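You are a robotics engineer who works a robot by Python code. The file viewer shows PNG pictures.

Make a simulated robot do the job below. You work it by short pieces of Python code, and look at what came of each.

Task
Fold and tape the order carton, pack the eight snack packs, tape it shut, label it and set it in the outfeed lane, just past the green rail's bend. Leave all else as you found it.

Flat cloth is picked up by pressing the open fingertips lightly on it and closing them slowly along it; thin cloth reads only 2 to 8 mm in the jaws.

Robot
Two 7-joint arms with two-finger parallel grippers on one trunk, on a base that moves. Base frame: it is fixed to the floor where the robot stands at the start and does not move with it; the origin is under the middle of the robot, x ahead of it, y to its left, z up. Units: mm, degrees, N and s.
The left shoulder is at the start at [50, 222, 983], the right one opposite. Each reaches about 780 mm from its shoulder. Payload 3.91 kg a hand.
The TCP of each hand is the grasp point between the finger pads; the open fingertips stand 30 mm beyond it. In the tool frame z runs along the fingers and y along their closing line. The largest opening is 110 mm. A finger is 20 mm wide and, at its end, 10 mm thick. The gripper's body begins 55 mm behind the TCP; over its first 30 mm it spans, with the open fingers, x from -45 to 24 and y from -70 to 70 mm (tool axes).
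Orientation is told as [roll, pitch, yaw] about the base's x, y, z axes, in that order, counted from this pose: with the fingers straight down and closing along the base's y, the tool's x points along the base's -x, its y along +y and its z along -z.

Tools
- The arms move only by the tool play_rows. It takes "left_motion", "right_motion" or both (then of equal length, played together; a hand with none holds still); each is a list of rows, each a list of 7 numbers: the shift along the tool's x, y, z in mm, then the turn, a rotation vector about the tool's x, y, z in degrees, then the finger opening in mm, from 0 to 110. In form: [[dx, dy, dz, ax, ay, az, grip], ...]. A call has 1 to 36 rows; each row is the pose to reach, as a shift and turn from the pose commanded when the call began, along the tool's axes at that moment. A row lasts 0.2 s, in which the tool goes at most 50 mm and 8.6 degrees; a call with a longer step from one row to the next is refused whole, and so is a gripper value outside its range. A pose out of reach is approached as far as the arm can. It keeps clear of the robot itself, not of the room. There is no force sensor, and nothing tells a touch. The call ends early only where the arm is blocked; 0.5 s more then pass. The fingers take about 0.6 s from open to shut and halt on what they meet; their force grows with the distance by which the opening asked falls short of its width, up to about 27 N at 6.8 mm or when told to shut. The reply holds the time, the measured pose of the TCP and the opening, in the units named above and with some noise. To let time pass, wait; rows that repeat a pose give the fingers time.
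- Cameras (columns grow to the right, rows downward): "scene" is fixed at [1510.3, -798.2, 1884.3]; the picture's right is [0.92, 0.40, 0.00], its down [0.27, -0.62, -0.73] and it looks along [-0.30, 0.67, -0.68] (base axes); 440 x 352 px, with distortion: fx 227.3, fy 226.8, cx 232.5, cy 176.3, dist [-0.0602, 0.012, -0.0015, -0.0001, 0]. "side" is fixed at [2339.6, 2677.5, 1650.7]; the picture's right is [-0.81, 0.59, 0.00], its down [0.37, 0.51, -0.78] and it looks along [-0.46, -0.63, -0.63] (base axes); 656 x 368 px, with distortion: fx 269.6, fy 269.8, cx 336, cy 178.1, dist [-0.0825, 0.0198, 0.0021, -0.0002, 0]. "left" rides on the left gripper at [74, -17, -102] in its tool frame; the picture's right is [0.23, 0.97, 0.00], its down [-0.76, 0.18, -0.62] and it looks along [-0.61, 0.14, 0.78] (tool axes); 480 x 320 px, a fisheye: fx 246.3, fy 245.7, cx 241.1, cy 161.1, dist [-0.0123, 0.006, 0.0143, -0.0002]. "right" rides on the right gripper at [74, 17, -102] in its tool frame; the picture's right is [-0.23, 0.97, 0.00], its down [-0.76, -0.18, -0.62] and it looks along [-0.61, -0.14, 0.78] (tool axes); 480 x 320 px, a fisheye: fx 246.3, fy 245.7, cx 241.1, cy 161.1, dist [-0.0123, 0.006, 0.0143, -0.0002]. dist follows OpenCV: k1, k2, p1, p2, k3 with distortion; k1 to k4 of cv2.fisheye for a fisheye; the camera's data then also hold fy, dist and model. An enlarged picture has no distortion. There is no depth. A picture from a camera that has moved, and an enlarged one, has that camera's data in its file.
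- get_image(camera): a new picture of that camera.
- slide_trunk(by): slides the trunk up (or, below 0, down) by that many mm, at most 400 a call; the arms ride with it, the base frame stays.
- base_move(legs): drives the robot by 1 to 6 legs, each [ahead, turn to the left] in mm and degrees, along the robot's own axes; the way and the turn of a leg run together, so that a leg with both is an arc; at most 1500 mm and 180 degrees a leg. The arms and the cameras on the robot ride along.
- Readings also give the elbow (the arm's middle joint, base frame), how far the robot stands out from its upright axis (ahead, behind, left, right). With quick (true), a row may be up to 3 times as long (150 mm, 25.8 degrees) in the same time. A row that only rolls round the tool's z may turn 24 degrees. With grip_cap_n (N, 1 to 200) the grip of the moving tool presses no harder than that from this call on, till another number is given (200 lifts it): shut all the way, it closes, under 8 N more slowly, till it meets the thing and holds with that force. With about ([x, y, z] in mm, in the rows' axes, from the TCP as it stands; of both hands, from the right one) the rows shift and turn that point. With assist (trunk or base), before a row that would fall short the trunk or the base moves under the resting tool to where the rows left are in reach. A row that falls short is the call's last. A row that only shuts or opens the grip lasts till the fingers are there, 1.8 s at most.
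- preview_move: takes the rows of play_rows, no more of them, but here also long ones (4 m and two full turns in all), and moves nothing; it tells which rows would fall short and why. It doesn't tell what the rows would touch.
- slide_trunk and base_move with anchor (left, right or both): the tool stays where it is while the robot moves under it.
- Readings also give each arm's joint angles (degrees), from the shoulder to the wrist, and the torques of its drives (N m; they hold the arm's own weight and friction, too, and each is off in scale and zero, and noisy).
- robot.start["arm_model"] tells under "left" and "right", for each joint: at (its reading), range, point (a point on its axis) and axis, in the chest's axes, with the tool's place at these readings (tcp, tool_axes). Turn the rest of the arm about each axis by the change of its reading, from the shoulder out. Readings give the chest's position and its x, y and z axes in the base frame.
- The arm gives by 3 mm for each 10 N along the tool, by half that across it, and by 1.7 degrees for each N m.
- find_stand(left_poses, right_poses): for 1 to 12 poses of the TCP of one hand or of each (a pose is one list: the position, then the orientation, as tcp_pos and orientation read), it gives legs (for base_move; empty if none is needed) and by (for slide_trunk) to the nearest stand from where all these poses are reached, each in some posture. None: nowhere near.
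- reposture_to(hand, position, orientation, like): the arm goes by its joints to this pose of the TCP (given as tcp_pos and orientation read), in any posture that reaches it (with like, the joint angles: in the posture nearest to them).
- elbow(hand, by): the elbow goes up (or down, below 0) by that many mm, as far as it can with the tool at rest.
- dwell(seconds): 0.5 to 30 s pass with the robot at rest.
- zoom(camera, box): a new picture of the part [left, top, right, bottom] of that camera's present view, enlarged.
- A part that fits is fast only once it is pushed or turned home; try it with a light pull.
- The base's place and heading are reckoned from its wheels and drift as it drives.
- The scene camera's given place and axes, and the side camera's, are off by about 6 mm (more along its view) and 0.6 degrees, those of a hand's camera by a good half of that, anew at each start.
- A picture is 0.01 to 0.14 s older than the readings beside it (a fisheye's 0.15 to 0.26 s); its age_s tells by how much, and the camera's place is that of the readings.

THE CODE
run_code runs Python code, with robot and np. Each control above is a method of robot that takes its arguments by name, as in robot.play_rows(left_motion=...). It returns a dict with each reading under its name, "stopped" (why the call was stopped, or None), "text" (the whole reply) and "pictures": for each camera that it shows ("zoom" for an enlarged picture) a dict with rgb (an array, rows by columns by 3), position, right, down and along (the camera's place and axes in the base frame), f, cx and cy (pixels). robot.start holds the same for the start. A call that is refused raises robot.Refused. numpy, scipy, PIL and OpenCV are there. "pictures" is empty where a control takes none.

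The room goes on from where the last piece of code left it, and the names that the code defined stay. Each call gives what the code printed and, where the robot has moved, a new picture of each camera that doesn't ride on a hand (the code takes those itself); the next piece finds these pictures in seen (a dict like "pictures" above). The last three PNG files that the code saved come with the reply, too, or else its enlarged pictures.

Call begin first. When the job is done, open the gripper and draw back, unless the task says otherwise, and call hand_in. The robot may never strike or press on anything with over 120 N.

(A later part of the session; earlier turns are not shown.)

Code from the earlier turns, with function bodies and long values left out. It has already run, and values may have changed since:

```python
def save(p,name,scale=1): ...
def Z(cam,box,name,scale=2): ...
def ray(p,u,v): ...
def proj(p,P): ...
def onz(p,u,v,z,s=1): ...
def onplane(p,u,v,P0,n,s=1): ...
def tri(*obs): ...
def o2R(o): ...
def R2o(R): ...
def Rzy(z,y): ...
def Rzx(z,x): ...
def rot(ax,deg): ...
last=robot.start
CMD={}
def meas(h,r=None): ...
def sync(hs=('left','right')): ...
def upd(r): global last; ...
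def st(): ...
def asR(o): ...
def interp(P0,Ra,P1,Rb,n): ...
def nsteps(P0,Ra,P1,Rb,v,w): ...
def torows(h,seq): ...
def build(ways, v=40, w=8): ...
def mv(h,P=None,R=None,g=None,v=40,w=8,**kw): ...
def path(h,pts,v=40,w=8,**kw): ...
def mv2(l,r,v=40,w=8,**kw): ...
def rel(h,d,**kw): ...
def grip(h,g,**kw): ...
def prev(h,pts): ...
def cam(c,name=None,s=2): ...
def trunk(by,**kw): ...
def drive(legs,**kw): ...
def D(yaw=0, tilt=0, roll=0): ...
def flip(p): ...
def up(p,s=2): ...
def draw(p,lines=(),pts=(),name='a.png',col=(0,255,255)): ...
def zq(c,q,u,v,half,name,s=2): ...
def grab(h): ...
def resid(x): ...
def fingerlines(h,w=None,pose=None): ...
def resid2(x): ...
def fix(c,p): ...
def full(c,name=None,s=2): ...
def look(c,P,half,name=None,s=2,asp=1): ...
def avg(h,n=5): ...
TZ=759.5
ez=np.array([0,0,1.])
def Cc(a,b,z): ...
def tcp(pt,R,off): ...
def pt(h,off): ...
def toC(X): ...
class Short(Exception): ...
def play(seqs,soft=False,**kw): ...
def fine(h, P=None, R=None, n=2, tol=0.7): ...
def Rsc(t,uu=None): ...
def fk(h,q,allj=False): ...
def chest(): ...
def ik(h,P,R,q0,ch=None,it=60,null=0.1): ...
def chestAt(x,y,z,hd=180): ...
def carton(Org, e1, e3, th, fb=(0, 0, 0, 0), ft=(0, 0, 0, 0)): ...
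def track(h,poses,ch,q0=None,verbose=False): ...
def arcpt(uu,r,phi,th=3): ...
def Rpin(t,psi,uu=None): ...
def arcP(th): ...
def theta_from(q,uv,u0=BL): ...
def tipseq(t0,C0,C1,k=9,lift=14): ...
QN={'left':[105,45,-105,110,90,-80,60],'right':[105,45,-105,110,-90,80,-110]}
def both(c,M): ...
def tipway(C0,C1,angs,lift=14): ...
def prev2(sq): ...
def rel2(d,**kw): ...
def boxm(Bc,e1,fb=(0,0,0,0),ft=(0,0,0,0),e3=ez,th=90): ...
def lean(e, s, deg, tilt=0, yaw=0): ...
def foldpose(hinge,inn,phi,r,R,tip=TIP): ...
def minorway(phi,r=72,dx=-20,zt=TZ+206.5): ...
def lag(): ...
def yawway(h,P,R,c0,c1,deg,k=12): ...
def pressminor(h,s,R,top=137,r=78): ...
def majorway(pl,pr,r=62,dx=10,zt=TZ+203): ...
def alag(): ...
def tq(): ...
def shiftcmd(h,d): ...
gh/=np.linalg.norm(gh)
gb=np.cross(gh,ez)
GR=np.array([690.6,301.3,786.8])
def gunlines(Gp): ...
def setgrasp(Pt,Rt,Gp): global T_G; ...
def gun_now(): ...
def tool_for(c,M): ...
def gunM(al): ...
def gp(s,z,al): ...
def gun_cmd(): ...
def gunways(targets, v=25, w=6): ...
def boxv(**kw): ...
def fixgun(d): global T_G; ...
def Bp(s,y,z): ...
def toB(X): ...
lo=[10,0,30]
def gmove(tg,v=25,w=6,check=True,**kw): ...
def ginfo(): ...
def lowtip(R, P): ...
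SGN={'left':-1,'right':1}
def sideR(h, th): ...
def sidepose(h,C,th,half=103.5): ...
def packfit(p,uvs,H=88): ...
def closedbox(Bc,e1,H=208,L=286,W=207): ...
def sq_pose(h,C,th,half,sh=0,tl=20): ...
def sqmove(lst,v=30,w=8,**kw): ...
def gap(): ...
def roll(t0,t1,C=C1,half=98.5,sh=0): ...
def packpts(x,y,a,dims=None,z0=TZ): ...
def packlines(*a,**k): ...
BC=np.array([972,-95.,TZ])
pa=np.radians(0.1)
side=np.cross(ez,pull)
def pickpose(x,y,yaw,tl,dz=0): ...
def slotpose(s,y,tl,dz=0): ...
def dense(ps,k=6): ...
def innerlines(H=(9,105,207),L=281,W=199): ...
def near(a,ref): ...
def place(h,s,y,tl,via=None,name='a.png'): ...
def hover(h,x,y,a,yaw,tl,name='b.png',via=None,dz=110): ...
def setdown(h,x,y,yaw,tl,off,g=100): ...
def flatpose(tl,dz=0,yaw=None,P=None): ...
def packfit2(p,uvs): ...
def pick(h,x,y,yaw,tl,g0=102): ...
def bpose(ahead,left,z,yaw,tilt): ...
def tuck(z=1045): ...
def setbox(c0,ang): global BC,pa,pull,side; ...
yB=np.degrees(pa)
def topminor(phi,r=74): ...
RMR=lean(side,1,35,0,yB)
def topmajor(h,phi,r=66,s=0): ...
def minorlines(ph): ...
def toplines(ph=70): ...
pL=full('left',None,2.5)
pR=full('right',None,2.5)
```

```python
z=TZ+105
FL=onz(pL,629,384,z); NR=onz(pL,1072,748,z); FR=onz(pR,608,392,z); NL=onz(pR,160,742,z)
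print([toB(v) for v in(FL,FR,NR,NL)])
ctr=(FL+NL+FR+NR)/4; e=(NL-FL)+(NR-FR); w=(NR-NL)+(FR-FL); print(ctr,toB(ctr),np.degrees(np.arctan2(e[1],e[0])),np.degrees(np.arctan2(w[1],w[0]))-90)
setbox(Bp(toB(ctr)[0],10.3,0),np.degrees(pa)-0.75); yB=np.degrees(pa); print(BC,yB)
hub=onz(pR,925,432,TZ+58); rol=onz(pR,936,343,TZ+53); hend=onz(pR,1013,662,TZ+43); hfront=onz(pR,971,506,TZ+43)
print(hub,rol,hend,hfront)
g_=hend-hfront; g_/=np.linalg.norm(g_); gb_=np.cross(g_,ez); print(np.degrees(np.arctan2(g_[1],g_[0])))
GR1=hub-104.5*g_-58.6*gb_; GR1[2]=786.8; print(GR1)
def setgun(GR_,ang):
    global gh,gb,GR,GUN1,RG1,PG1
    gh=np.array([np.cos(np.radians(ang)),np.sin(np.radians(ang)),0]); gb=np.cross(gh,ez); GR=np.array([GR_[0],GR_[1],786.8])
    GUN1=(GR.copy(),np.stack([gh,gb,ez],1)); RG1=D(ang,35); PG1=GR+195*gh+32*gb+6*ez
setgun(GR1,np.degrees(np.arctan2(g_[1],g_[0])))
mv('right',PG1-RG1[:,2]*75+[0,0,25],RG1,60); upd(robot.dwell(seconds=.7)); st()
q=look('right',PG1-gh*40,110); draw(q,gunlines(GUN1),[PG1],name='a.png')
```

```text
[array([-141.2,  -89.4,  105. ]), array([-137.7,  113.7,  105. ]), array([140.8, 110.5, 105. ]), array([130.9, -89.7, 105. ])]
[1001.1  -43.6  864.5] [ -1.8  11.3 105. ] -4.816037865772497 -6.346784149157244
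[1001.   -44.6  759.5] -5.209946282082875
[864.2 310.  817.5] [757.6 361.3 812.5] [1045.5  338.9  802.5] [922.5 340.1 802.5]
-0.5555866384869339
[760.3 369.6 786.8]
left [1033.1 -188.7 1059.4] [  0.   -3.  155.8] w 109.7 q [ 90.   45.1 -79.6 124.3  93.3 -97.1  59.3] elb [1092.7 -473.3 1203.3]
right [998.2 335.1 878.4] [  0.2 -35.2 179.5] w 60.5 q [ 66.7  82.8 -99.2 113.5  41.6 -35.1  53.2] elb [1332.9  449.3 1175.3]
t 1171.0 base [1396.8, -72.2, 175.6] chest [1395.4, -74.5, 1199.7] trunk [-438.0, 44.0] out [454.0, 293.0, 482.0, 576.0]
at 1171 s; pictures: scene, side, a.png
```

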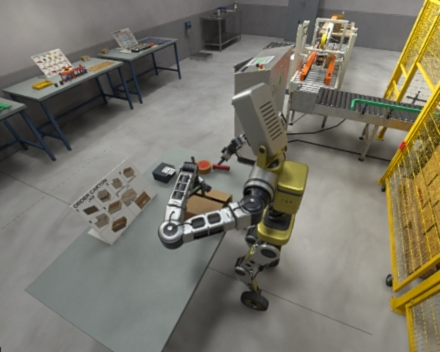

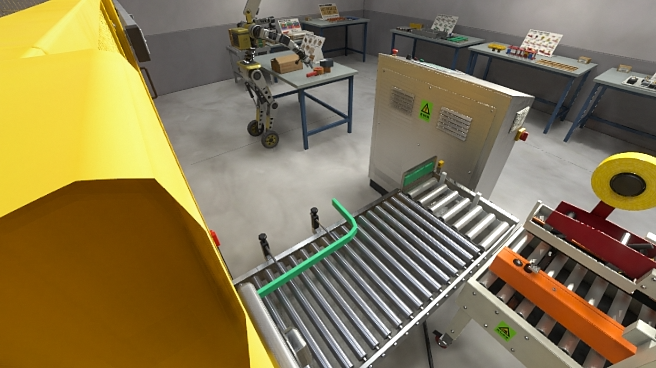

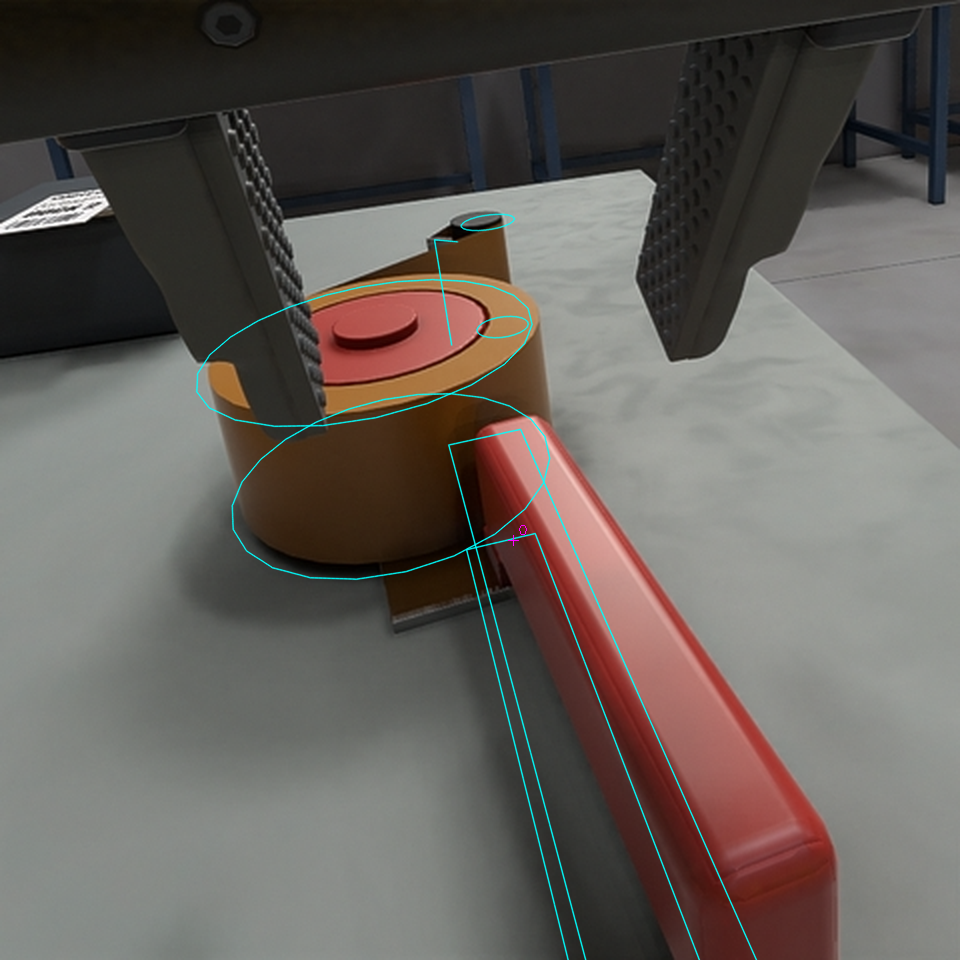

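```python
rol=onz(q,476,220,786.8+26.5); hf=onz(q,510,424,786.8+16); he=onz(q,772,855,786.8+16); hub=onz(q,375,322,786.8+31)
print(rol,hf,he,hub,np.linalg.norm(he-hf))
g_=he-hf; ang=np.degrees(np.arctan2(g_[1],g_[0])); g_/=np.linalg.norm(g_); gb_=np.cross(g_,ez); print(ang)
for nm,X,a_,b_ in(('rol',rol,0,0),('hf',hf,165,32),('he',he,290,32),('hub',hub,104.5,58.6)): print(nm,X-a_*g_-b_*gb_)
setgun(((he-290*g_-32*gb_)+(hf-165*g_-32*gb_)+(hub-104.5*g_-58.6*gb_))/3,ang)
mv('right',PG1-RG1[:,2]*60,RG1,48,v=15); upd(robot.dwell(seconds=.7))
q=look('right',PG1,120); draw(q,gunlines(GUN1),[PG1],name='a.png'); print(GR,PG1,lag())
```

```text
[757.7 365.1 813.3] [921.5 343.6 802.8] [1042.2  351.9  802.8] [868.5 313.6 817.8] 120.91852438202223
3.960381286211928
rol [757.7 365.1 813.3]
hf [754.7 364.1 802.8]
he [750.7 363.8 802.8]
hub [760.2 364.8 817.8]
[755.2 364.2 786.8] [951.9 345.8 792.8] {'left': array([ 1.3, -1.1, -0.1]), 'right': array([ 1.5, -1.6,  1.2])}
at 1173 s; pictures: scene, side, a.png
```

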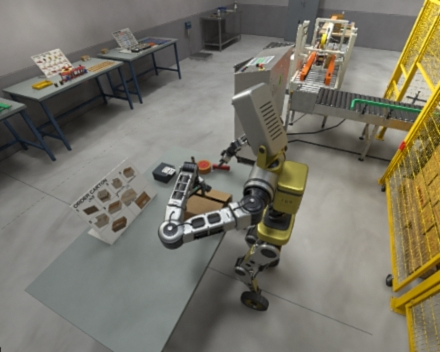

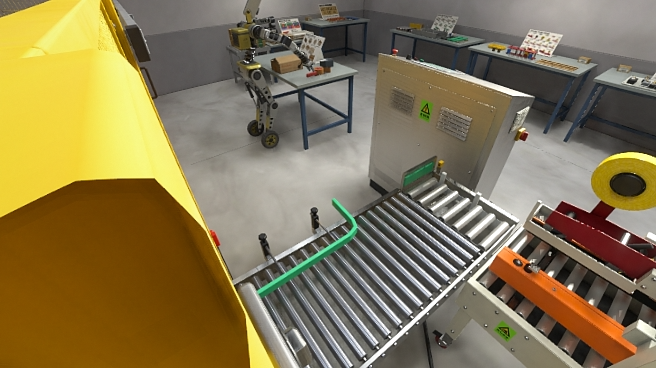

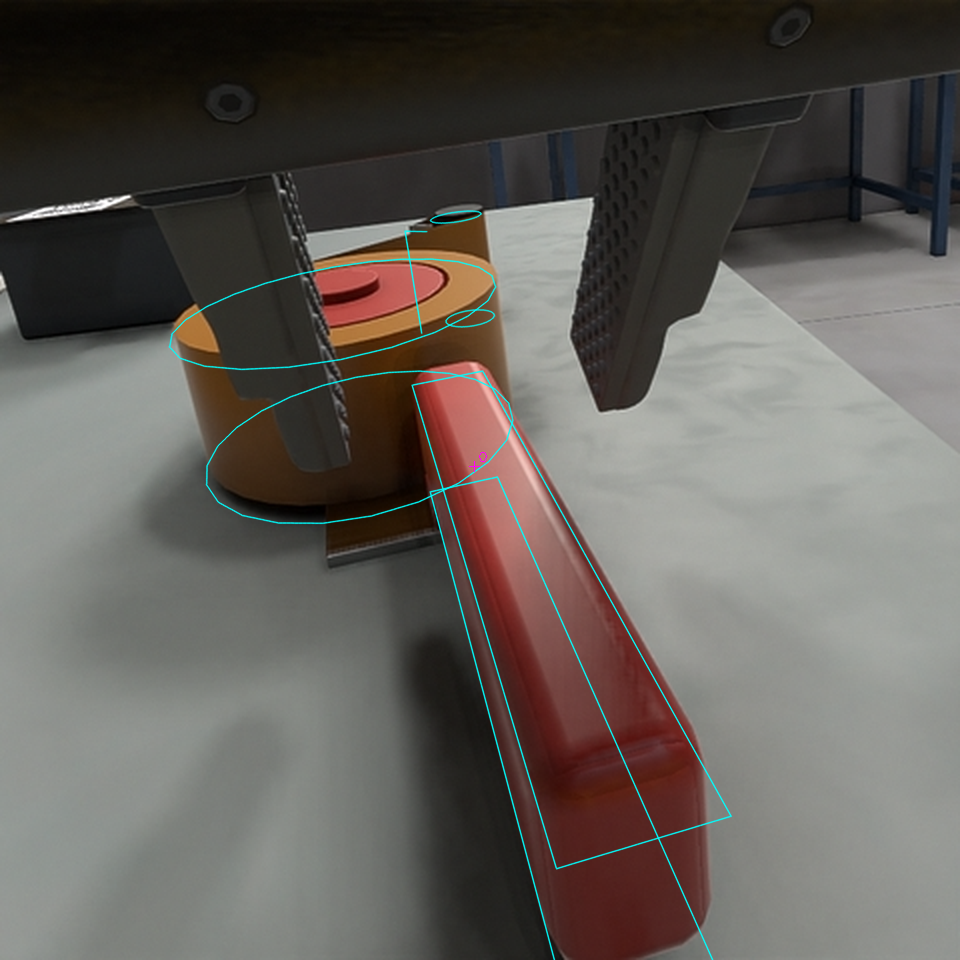

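```python
mv('right',PG1,v=12); fine('right',PG1); print(meas('right')[0]-PG1)
grip('right',0,grip_cap_n=200); upd(robot.dwell(seconds=.7)); print(last['right_width'])
PGm=meas('right'); setgrasp(*PGm,GUN1); print(T_G[0])
rel('right',[0,0,50],v=10); upd(robot.dwell(seconds=1)); print(lag(),alag(),last['right_width'])
q=look('right',gun_now()[0]+100*gh,70); draw(q,gunlines(gun_now()),name='a.png')
ZT=108.
run=[(-175,130,91),(-156,58,91),(-156,106,91),(-143,120,90),(-62,120,82),(0,120,70),(60,120,52),(100,120,36),(135,120,20),(156,100,10),(156,50,10),(260,50,25)]
RH=D(yB,30); RK=lean(side,-1,30,15,yB); RK2=lean(side,-1,25,35,yB); RK3=lean(side,-1,40,35,yB)
def standAt(s,z): X=Bp(s,0,0); return chestAt(X[0],X[1]+8,z,180+yB)
for zc in (1150,1200):
  for sb in (385,430,480,540,600,660,720):
    ok=[]; qq=[70,40,-70,100,80,-70,40]
    for r_ in run:
        w,o=track('right',[tool_for(Bp(r_[0],0,r_[1]),gunM(r_[2]))]*2,standAt(sb,zc),qq); qq=o[-1] if w[0]<1 else qq; ok.append(int(w[1]) if w[0]<1 else -1)
    L=[track('left',[p]*2,standAt(sb,zc),QN['left'])[0] for p in((tcp(Bp(20,0,100),RH,lo),RH),(lowtip(RK,Bp(40,-72,100)),RK),(lowtip(RK3,Bp(60,-72,100)),RK3))]
    print(zc,sb,ok,[int(w[1]) if w[0]<1 else -1 for w in L])
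print(toB([last['robot x, y, heading'][0],last['robot x, y, heading'][1],0]))
```

```text
note: right off by [ 1.5 -3.8 -0.9]
[-1.1  2.2  0.9]
right width 21.8
21.8
[-154.6  -31.1  116.9]
{'left': array([ 1. , -0.8, -0.1]), 'right': array([ 0.5, -1.8, -1.9])} {'left': array([-0. ,  0. ,  0.3]), 'right': array([ 0.1, -0.3, -0. ])} 21.8
1150 385 [36, 39, 39, 40, 25, 8, -1, -1, -1, -1, -1, -1] [21, 10, -1]
1150 430 [-1, 28, 28, 33, 32, 17, -1, -1, -1, -1, -1, -1] [29, 20, 6]
1150 480 [-1, -1, -1, -1, 42, 26, -1, -1, -1, -1, -1, -1] [35, 31, 15]
1150 540 [-1, -1, -1, -1, 37, 38, 12, -1, -1, 0, 11, -1] [37, 46, 27]
1150 600 [-1, -1, -1, -1, -1, 48, 25, 4, -1, 4, 14, -1] [33, 55, 41]
1150 660 [-1, -1, -1, -1, -1, 38, 40, 17, 7, 11, 20, -1] [25, 46, 53]
1150 720 [-1, -1, -1, -1, -1, -1, 51, 30, 18, 20, 28, 5] [-1, -1, 52]
1200 385 [36, 38, 39, 42, 29, 10, -1, -1, -1, -1, 1, 8] [25, 15, 6]
1200 430 [-1, 23, 28, 33, 36, 20, -1, -1, -1, 2, 13, 2] [31, 24, 12]
1200 480 [-1, -1, -1, -1, 46, 30, 1, -1, -1, 10, 21, 2] [37, 35, 21]
1200 540 [-1, -1, -1, -1, 37, 42, 13, -1, -1, 11, 21, 5] [36, 50, 33]
1200 600 [-1, -1, -1, -1, -1, 48, 26, 8, 5, 14, 24, 5] [31, 54, 47]
1200 660 [-1, -1, -1, -1, -1, 38, 41, 20, 13, 20, 30, 8] [23, 43, 51]
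1200 720 [-1, -1, -1, -1, -1, -1, 51, 33, 24, 28, 38, 14] [-1, -1, 48]
[ 396.7    8.5 -759.5]
at 1180 s; pictures: scene, side, a.png
```

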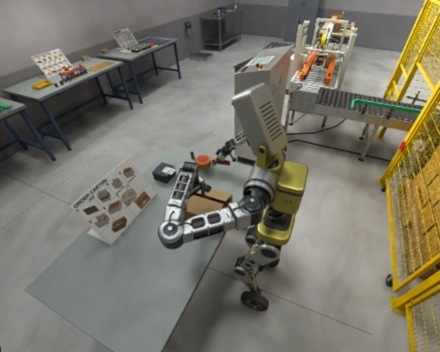

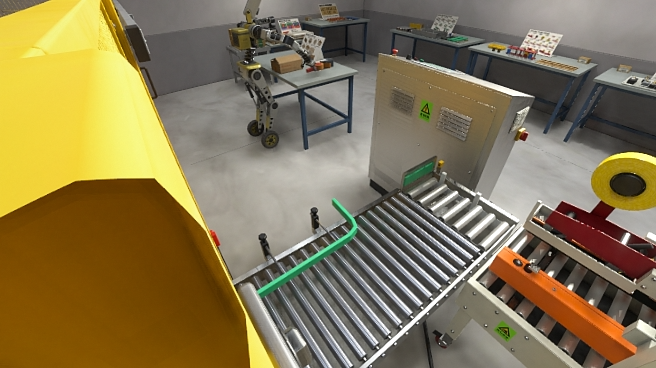

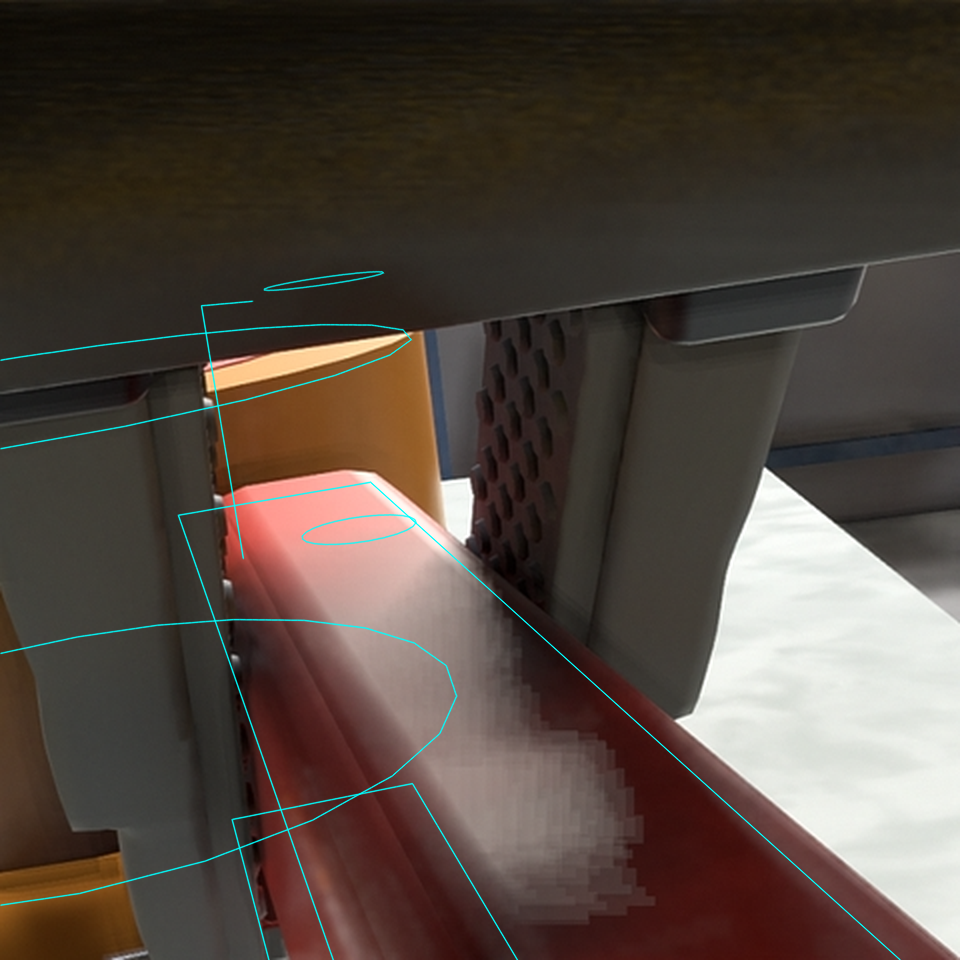

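```python
mv('left',Bp(-10,-200,260),D(yB-35,25),70)
rel('right',[0,0,60],v=20)
gmove([(-160,140,200,80),(-175,0,175,91)],v=30,w=6); upd(robot.dwell(seconds=1)); ginfo(); print(alag())
v1=look('left',Bp(-170,0,165),55,None,2); draw(v1,gunlines(gun_now())+toplines(),name='a.png')
mv('left',Bp(-90,-230,170),D(yB-65,40),70); upd(robot.dwell(seconds=.7))
v2=look('left',Bp(-160,0,140),75,None,2); draw(v2,gunlines(gun_now())+toplines(),name='b.png'); st()
```

```text
roller [-174.3   -0.3  175.2] cmd [-175.    0.  175.] alpha 91.1 w 21.8 L [ -14.2 -196.   227. ] q [ 93.  16. -86.  45. 138. -70. 114.]
{'left': array([-0.1, -0.2, -0.1]), 'right': array([ 0.3, -0.2,  0.1])}
left [ 889.7 -265.   928.2] [ -0.2 -40.  110. ] w 70.0 q [ 65.7  62.2 -80.2  95.1 106.1 -47.8 -46.2] elb [1171.1 -535.3 1132.3]
right [ 793.6  -19.8 1128. ] [-1.6 54.7 83.4] w 21.8 q [ 93.   16.2 -85.9  44.9 138.  -69.9 113.6] elb [1077.6  235.9 1211.6]
t 1190.7 base [1396.8, -72.2, 175.6] chest [1395.3, -74.5, 1193.2] trunk [-438.0, 44.0] out [660.0, 293.0, 540.0, 349.0]
at 1191 s; pictures: scene, side, a.png, b.png
```

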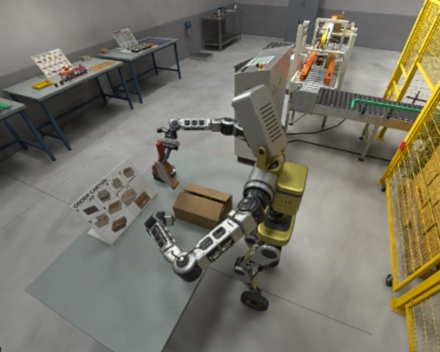

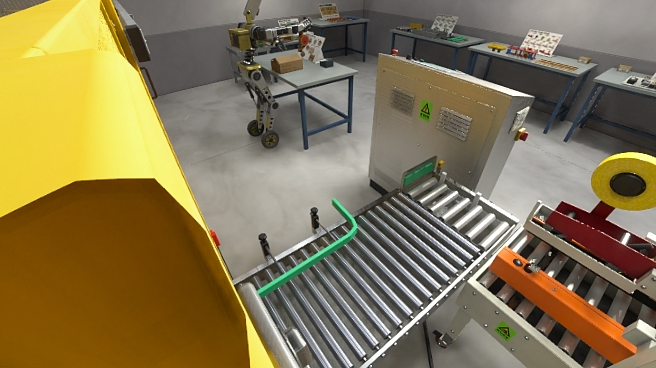

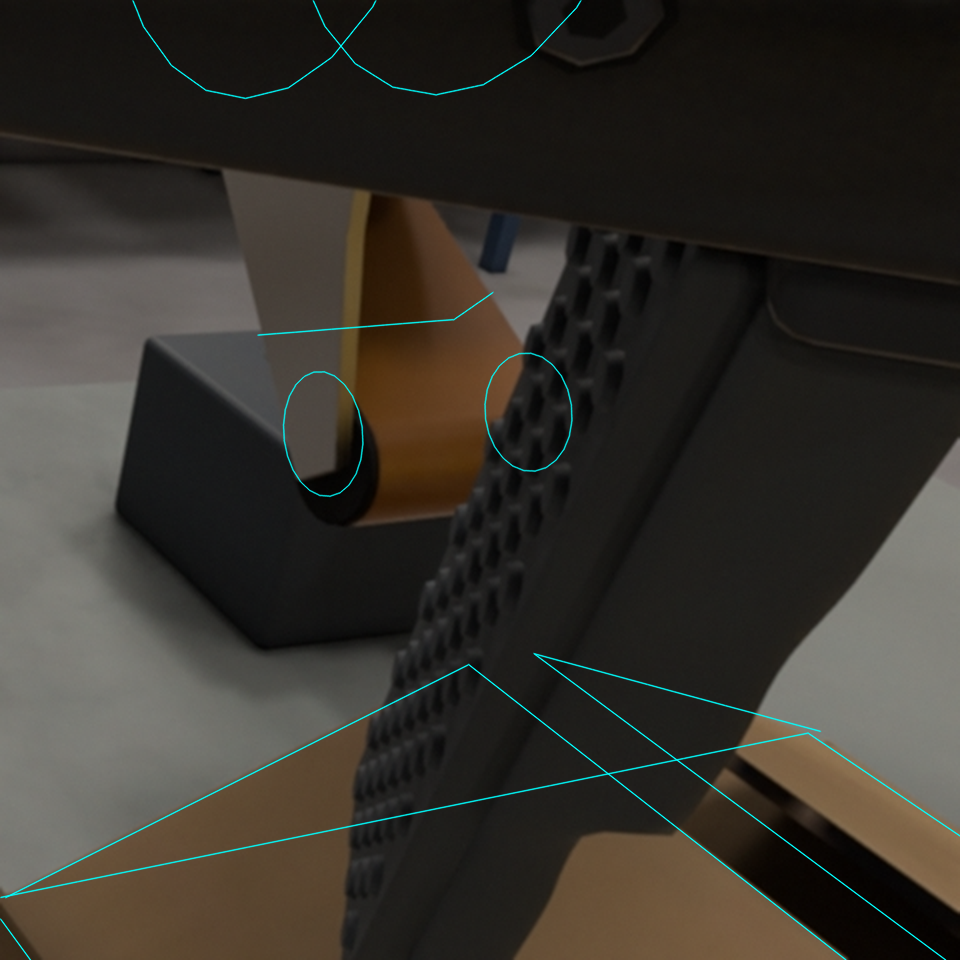

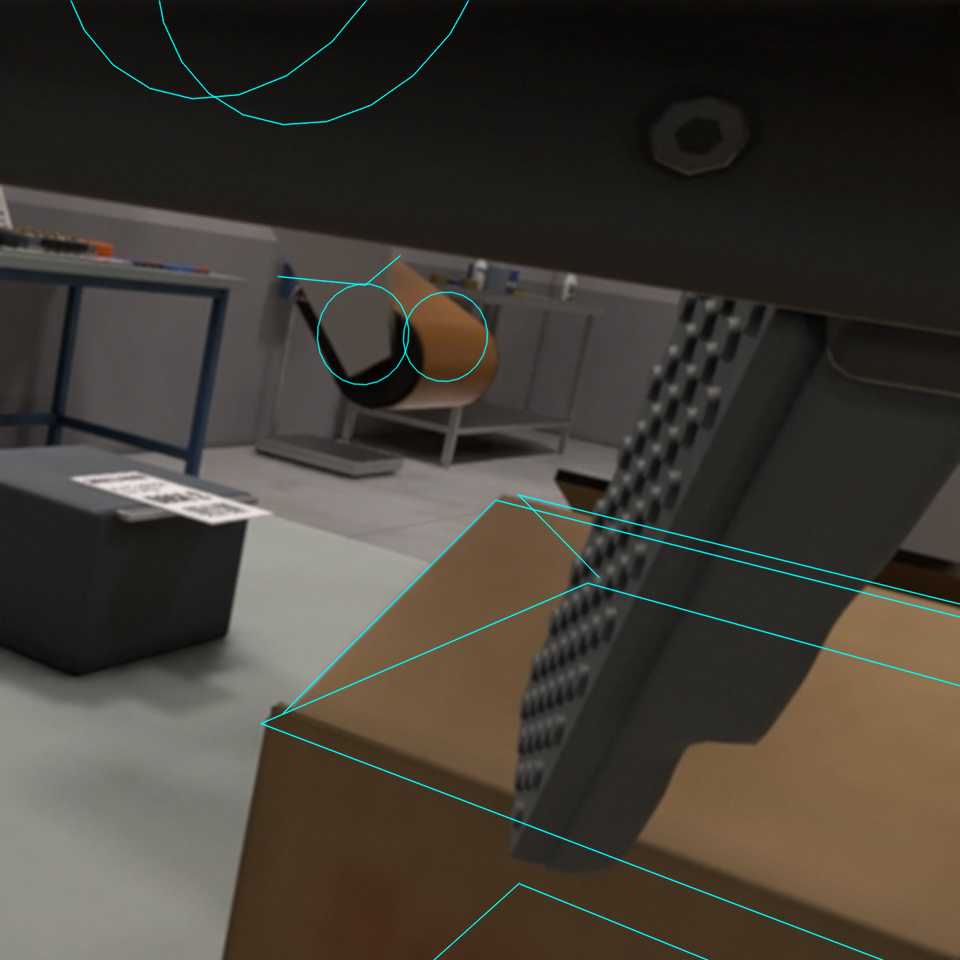

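```python
X,res=tri((v1,338,463),(v2,377,357)); c_,M_=gun_now(); Xm=c_-25.5*M_[:,2]; print(toB(X),res,toB(Xm))
d=X-Xm; d=d-side*(d@side)*0.5; fixgun(d); print(d)
sync(['right'])
path('left',[(Bp(-30,-200,250),D(yB-30,30),70),(tcp(Bp(20,0,190),RH,lo),RH,70)]); mv('left',tcp(Bp(20,0,145),RH,lo),v=15)
for z in (125,112,105,101):
    mv('left',tcp(Bp(20,0,z),RH,lo),v=6); print(z,toB(pt('left',lo)))
upd(robot.dwell(seconds=.5)); print(lag())
gmove([(-176,0,60,91)],v=15); upd(robot.dwell(seconds=.5)); ginfo()
q=full('left',None,2); draw(q,[[Bp(-140,0,108),Bp(60,0,108)]],name='a.png'); look('scene',Bp(-140,0,90),25,'c.png',2,asp=1.25); look('side',Bp(-100,0,120),20,'b.png',1.5,asp=1.7)
```

```text
[-170.4  -23.6  170.4] [0.0, 0.0] [-174.5  -25.8  175.2]
[ 4.1  0.7 -4.8]
125 [ 20.    0.5 125.9]
112 [ 19.8   1.2 114.6]
note: left off by [0.5 0.6 5.8]
105 [ 20.3   0.8 110.9]
note: left off by [0.7 0.6 9.6]
101 [ 20.2   0.7 110.7]
{'left': array([0.7, 0.6, 9.6]), 'right': array([1.3, 0.7, 1.3])}
roller [-176.2    1.2   58.9] cmd [-176.   -0.   60.] alpha 91.0 w 21.8 L [ 20.2   0.8 110.7] q [ 83.  13. -89.  39. 140. -66. 102.]
at 1202 s; pictures: scene, side, a.png, c.png, b.png
```

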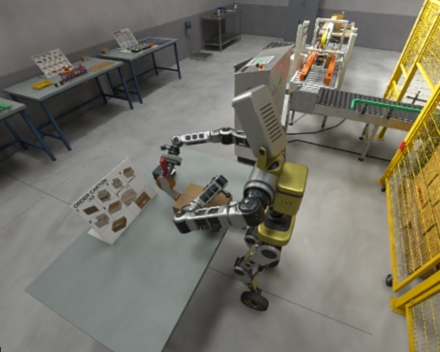

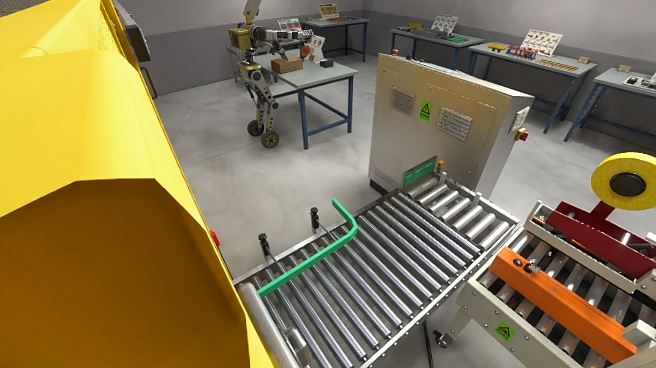

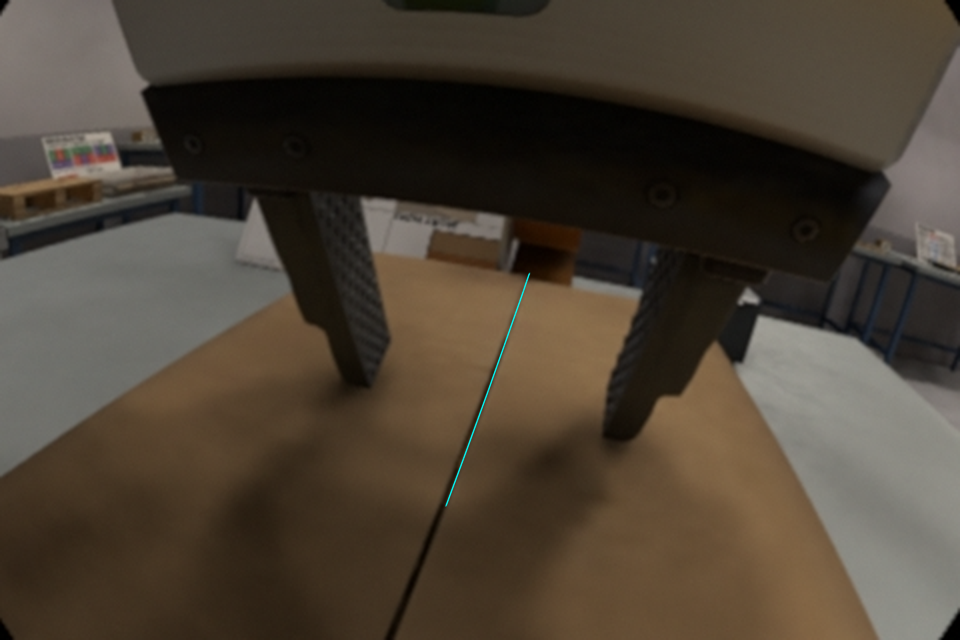

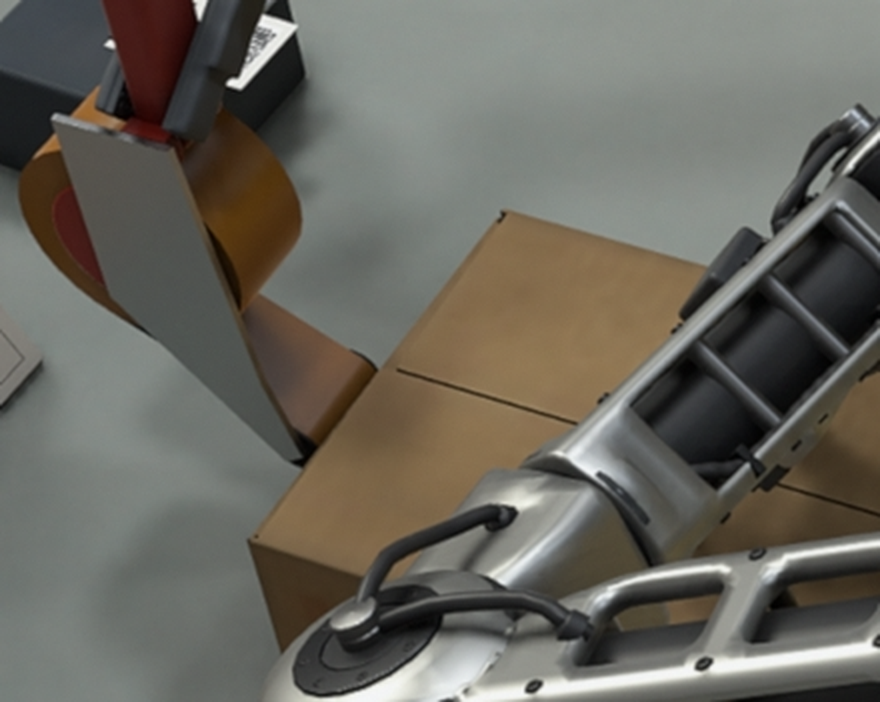

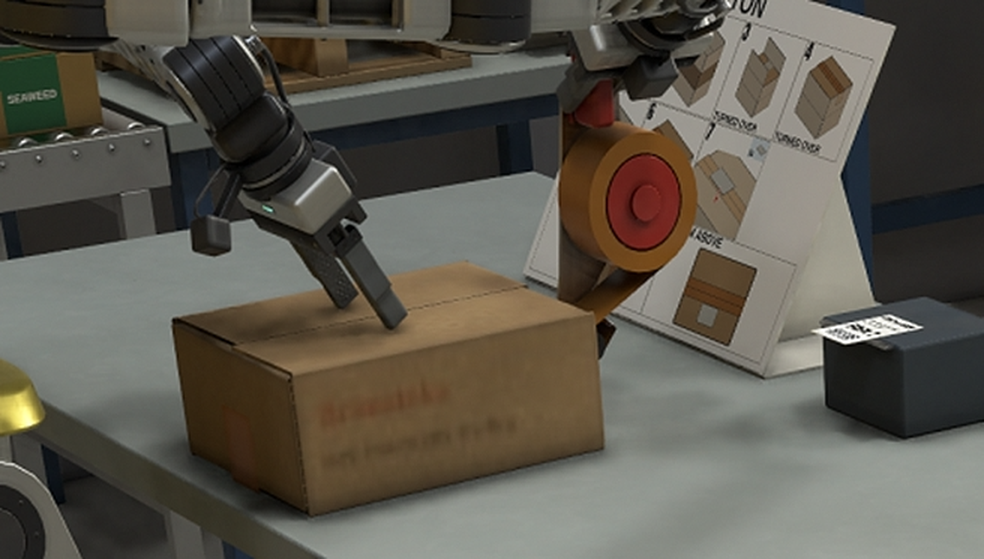

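```python
mv('left',tcp(Bp(20,0,103),RH,lo),v=4)
q=look('left',Bp(-170,0,120),40,None,1.5); draw(q,gunlines(gun_now())+[[Bp(-140,0,108),Bp(0,0,108)]],name='a.png')
for s in (-160,-154,-150,-146,-143):
    gmove([(s,-1,60,91)],v=3,check=False); upd(robot.dwell(seconds=.5)); ginfo(); al=alag()['right']; print(al)
    if abs(al[1])>1.25: break
look('scene',Bp(-140,0,90),20,'c.png',2,asp=1.25)
```

```text
note: left off by [0.6 0.7 7.6]
roller [-160.8   -1.4   58.5] cmd [-160.   -1.   60.] alpha 91.0 w 21.8 L [ 20.2   0.7 110.7] q [ 83.  18. -89.  48. 138. -61. 105.]
[-0.  -0.  -0.1]
roller [-154.3   -0.7   60.4] cmd [-154.   -1.   60.] alpha 91.0 w 21.8 L [ 20.2   0.7 110.7] q [ 83.  19. -89.  51. 138. -60. 106.]
[ 0.1 -0.  -0.1]
roller [-151.8    0.1   58. ] cmd [-150.   -1.   60.] alpha 90.7 w 21.8 L [ 20.2   0.7 110.7] q [ 82.  20. -89.  54. 138. -59. 107.]
[0.1 0.3 0. ]
roller [-152.1   -0.2   57.7] cmd [-146.   -1.   60.] alpha 90.1 w 21.8 L [ 20.3   0.8 110.7] q [ 82.  22. -89.  56. 137. -57. 107.]
[-0.   0.9 -0.2]
roller [-151.4   -0.8   58.1] cmd [-143.   -1.   60.] alpha 89.4 w 21.8 L [ 20.2   0.8 110.7] q [ 82.  22. -89.  58. 137. -56. 108.]
[ 0.   1.6 -0.3]
at 1209 s; pictures: scene, side, a.png, c.png
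```

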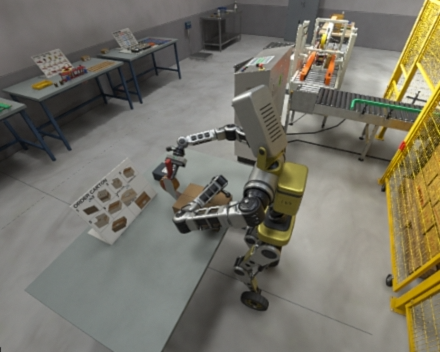

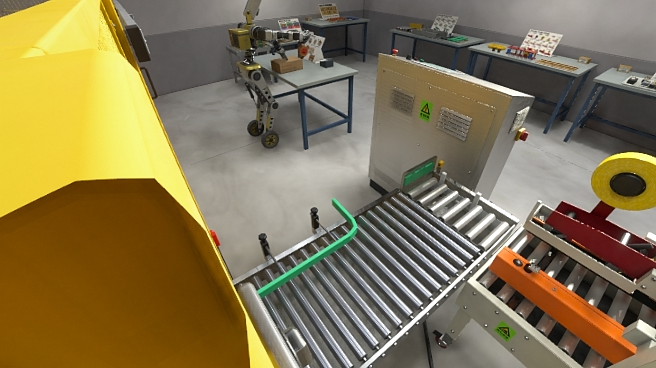

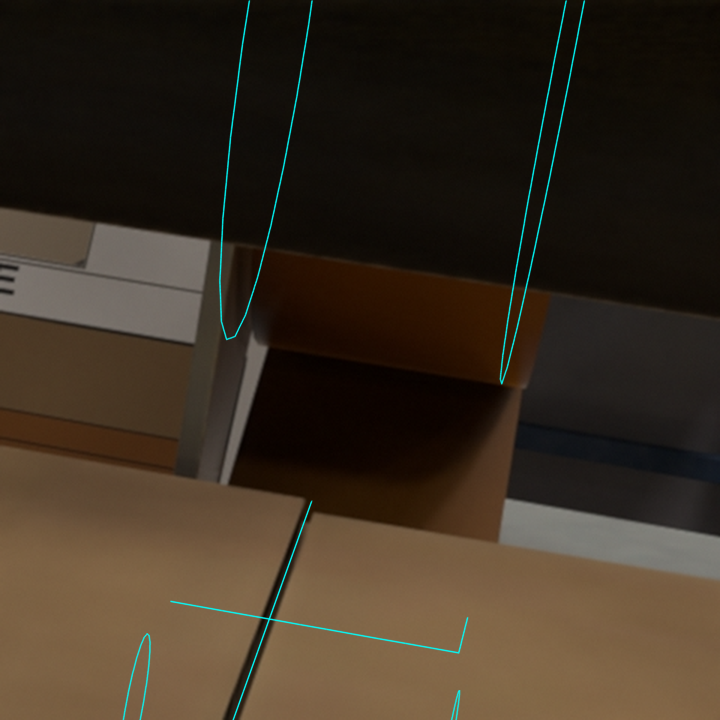

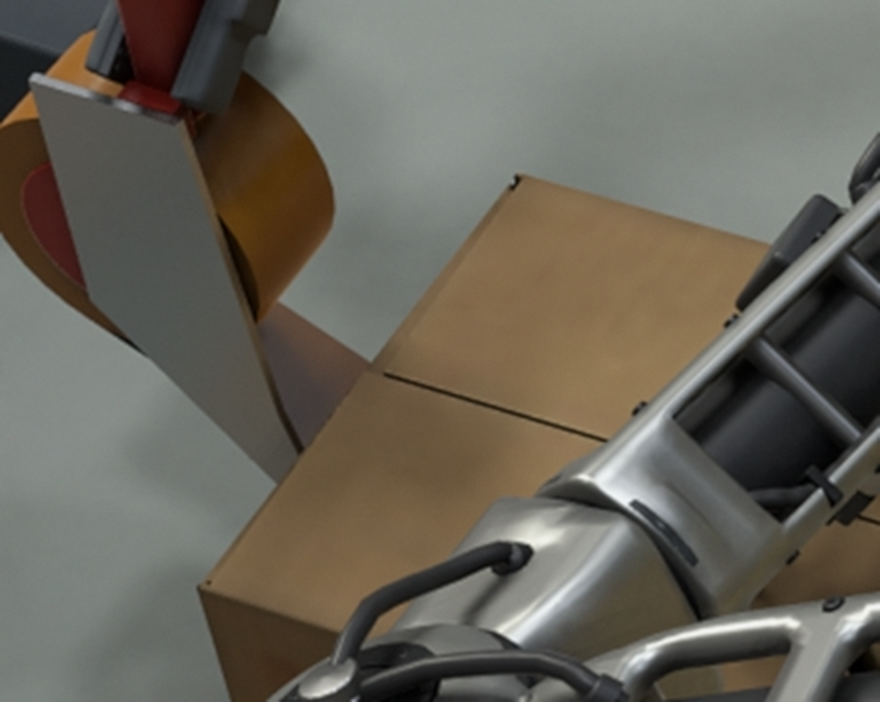

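```python
for s,y,z in [(-142.5,-3,72),(-142.5,-3.5,88),(-142.5,-3.5,102),(-143,-3.5,110),(-141,-3.5,115.5),(-137,-3.5,118),(-131,-3.5,118),(-122,-3.5,117),(-108,-3.5,116.5)]:
    gmove([(s,y,z,91 if s<-125 else 89)],v=3,check=False); ginfo()
    if abs(alag()['right'][1])>2.3: print('high side load',alag()); break
q=look('left',Bp(-125,0,115),45,'a.png',1.5); look('scene',Bp(-125,0,100),20,'c.png',2,asp=1.25); look('side',Bp(-110,0,120),12,'b.png',1.5,asp=1.7)
```

```text
roller [-151.1   -3.3   69.6] cmd [-142.5   -3.    72. ] alpha 89.4 w 21.8 L [ 20.2   0.8 110.7] q [ 84.  22. -89.  58. 136. -57. 109.]
roller [-151.6   -2.6   86.3] cmd [-142.5   -3.5   88. ] alpha 89.4 w 21.8 L [ 20.2   0.9 110.7] q [ 85.  23. -89.  59. 136. -57. 111.]
roller [-151.3   -2.5   99.5] cmd [-142.5   -3.5  102. ] alpha 89.4 w 21.8 L [ 20.2   0.9 110.7] q [ 86.  23. -88.  60. 136. -58. 112.]
roller [-150.    -4.1  109.5] cmd [-143.    -3.5  110. ] alpha 89.8 w 21.8 L [ 20.1   0.9 110.7] q [ 87.  23. -88.  60. 136. -59. 114.]
roller [-145.2   -4.3  113.5] cmd [-141.    -3.5  115.5] alpha 89.9 w 21.8 L [ 20.2   0.9 110.7] q [ 88.  23. -88.  61. 136. -59. 114.]
roller [-142.7   -3.5  118.2] cmd [-137.    -3.5  118. ] alpha 90.0 w 21.8 L [ 20.2   0.9 110.7] q [ 88.  24. -88.  62. 136. -59. 115.]
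roller [-130.2   -4.4  122. ] cmd [-131.    -3.5  118. ] alpha 91.4 w 21.8 L [ 20.2   0.9 110.7] q [ 88.  25. -88.  64. 136. -59. 117.]
roller [-119.7   -5.7  120. ] cmd [-122.    -3.5  117. ] alpha 89.4 w 21.8 L [ 20.1   0.9 110.7] q [ 88.  29. -88.  72. 134. -54. 119.]
note: right off by [-0.4 -0.   4.8]
roller [-107.4   -5.8  121.5] cmd [-108.    -3.5  116.5] alpha 89.3 w 21.8 L [ 20.1   0.9 110.7] q [ 88.  31. -89.  76. 133. -52. 121.]
at 1219 s; pictures: scene, side, a.png, c.png, b.png
```

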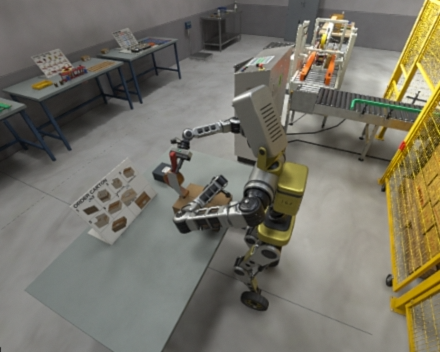

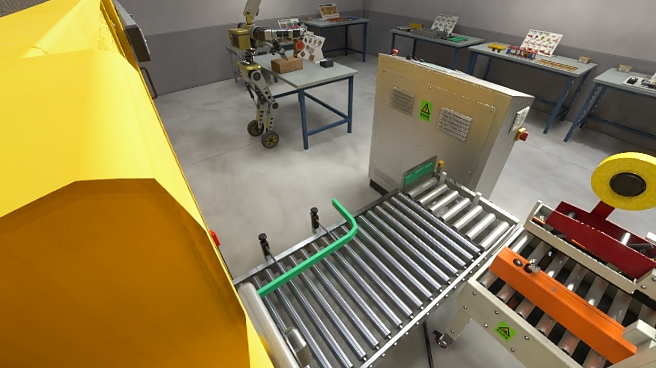

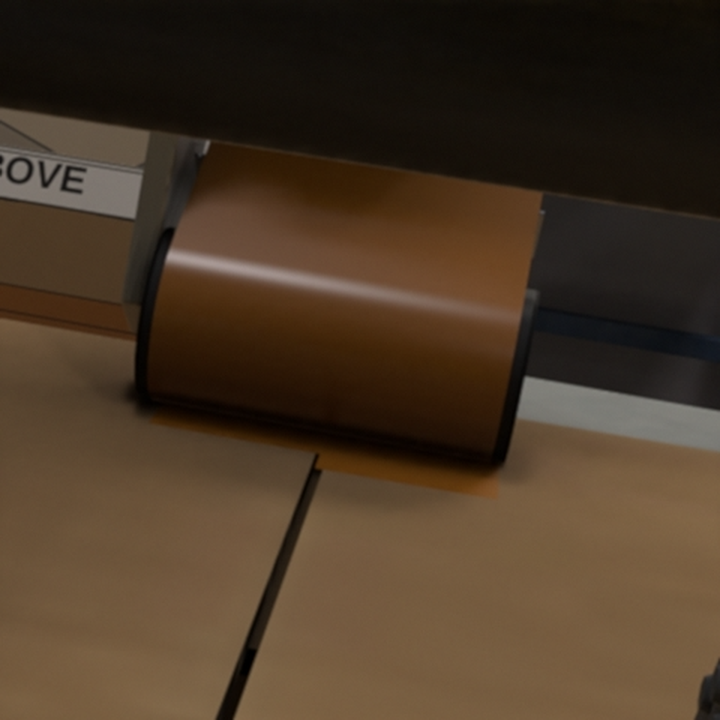

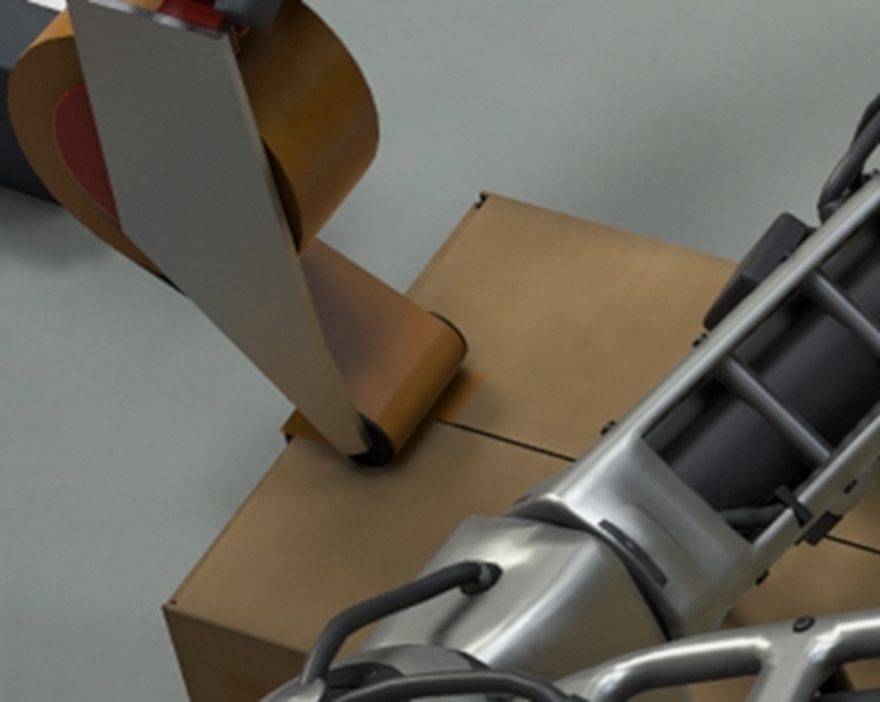

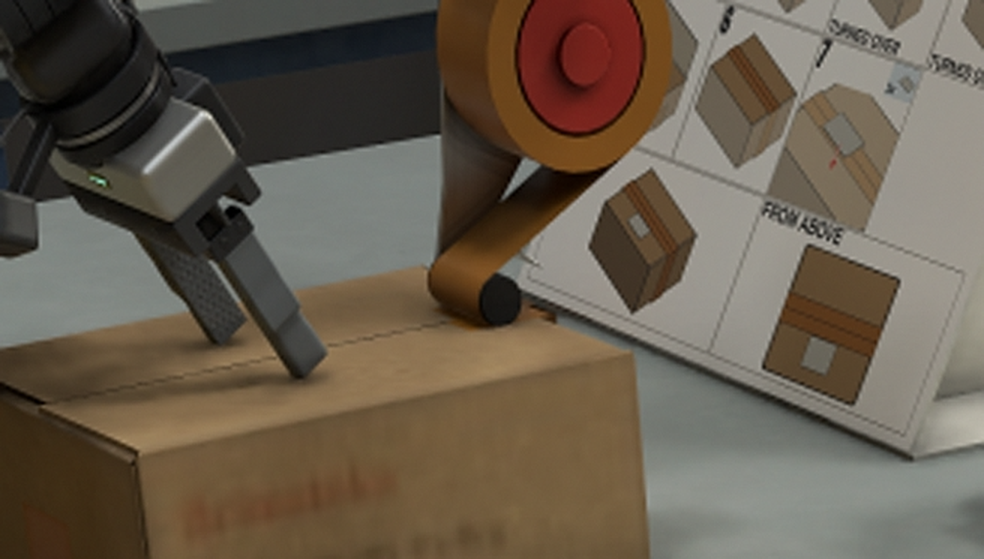

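```python
gmove([(-58,-3,117,85)],v=5); ginfo()
look('left',Bp(-70,0,ZT),60,'a.png',1.5)
mv('left',tcp(Bp(20,0,124),RH,lo),v=5); upd(robot.dwell(seconds=.5)); ginfo()
path('left',[(tcp(Bp(25,-30,148),RH,lo),RH,0),(lowtip(RK,Bp(40,-72,136)),RK,0)],v=20)
mv('left',lowtip(RK,Bp(40,-72,101)),v=6); print(lag()); ginfo()
gmove([(0,-3,117,74)],v=5); ginfo()
full('left','c.png'); look('side',Bp(-40,0,120),18,'b.png',1.5,asp=1.7); st()
```

```text
note: right off by [0.6 0.1 4.1]
roller [-57.   -4.4 121.2] cmd [-58.  -3. 117.] alpha 85.1 w 21.8 L [ 20.1   0.9 110.7] q [ 91.  40. -92.  98. 125. -41. 131.]
roller [-59.1  -3.5 120.7] cmd [-58.  -3. 117.] alpha 85.4 w 21.8 L [ 20.4   0.9 123.1] q [ 93.  40. -96.  98. 128. -39. 129.]
note: left off by [1.4 1.1 5.2]
{'left': array([1.4, 1.1, 5.2]), 'right': array([0.1, 0.2, 3.4])}
roller [-57.3  -4.3 120.5] cmd [-58.  -3. 117.] alpha 85.2 w 21.8 L [ 41.3 -60.7 112. ] q [ 93.  40. -96.  98. 128. -39. 129.]
roller [ -3.8  -4.2 120.4] cmd [  0.  -3. 117.] alpha 73.4 w 21.8 L [ 41.2 -60.6 112. ] q [ 107.   47. -112.  127.   94.  -19.  159.]
left [1033.2 -124.4  898.8] [ -31.2  -13.2 -177.8] w 0.0 q [ 58.4  51.4 -86.1 126.1  53.3 -52.2  81.2] elb [1142.5 -499.2 1093.2]
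right [1021.1  -43.8 1080.1] [ 27.9  51.9 107. ] w 21.8 q [ 106.8   47.  -111.8  126.7   94.2  -18.8  159.4] elb [1167.1  369.7 1251.2]
t 1229.4 base [1396.8, -72.2, 175.6] chest [1395.6, -75.5, 1197.5] trunk [-438.0, 44.0] out [424.0, 293.0, 502.0, 494.0]
at 1229 s; pictures: scene, side, a.png, c.png, b.png
```

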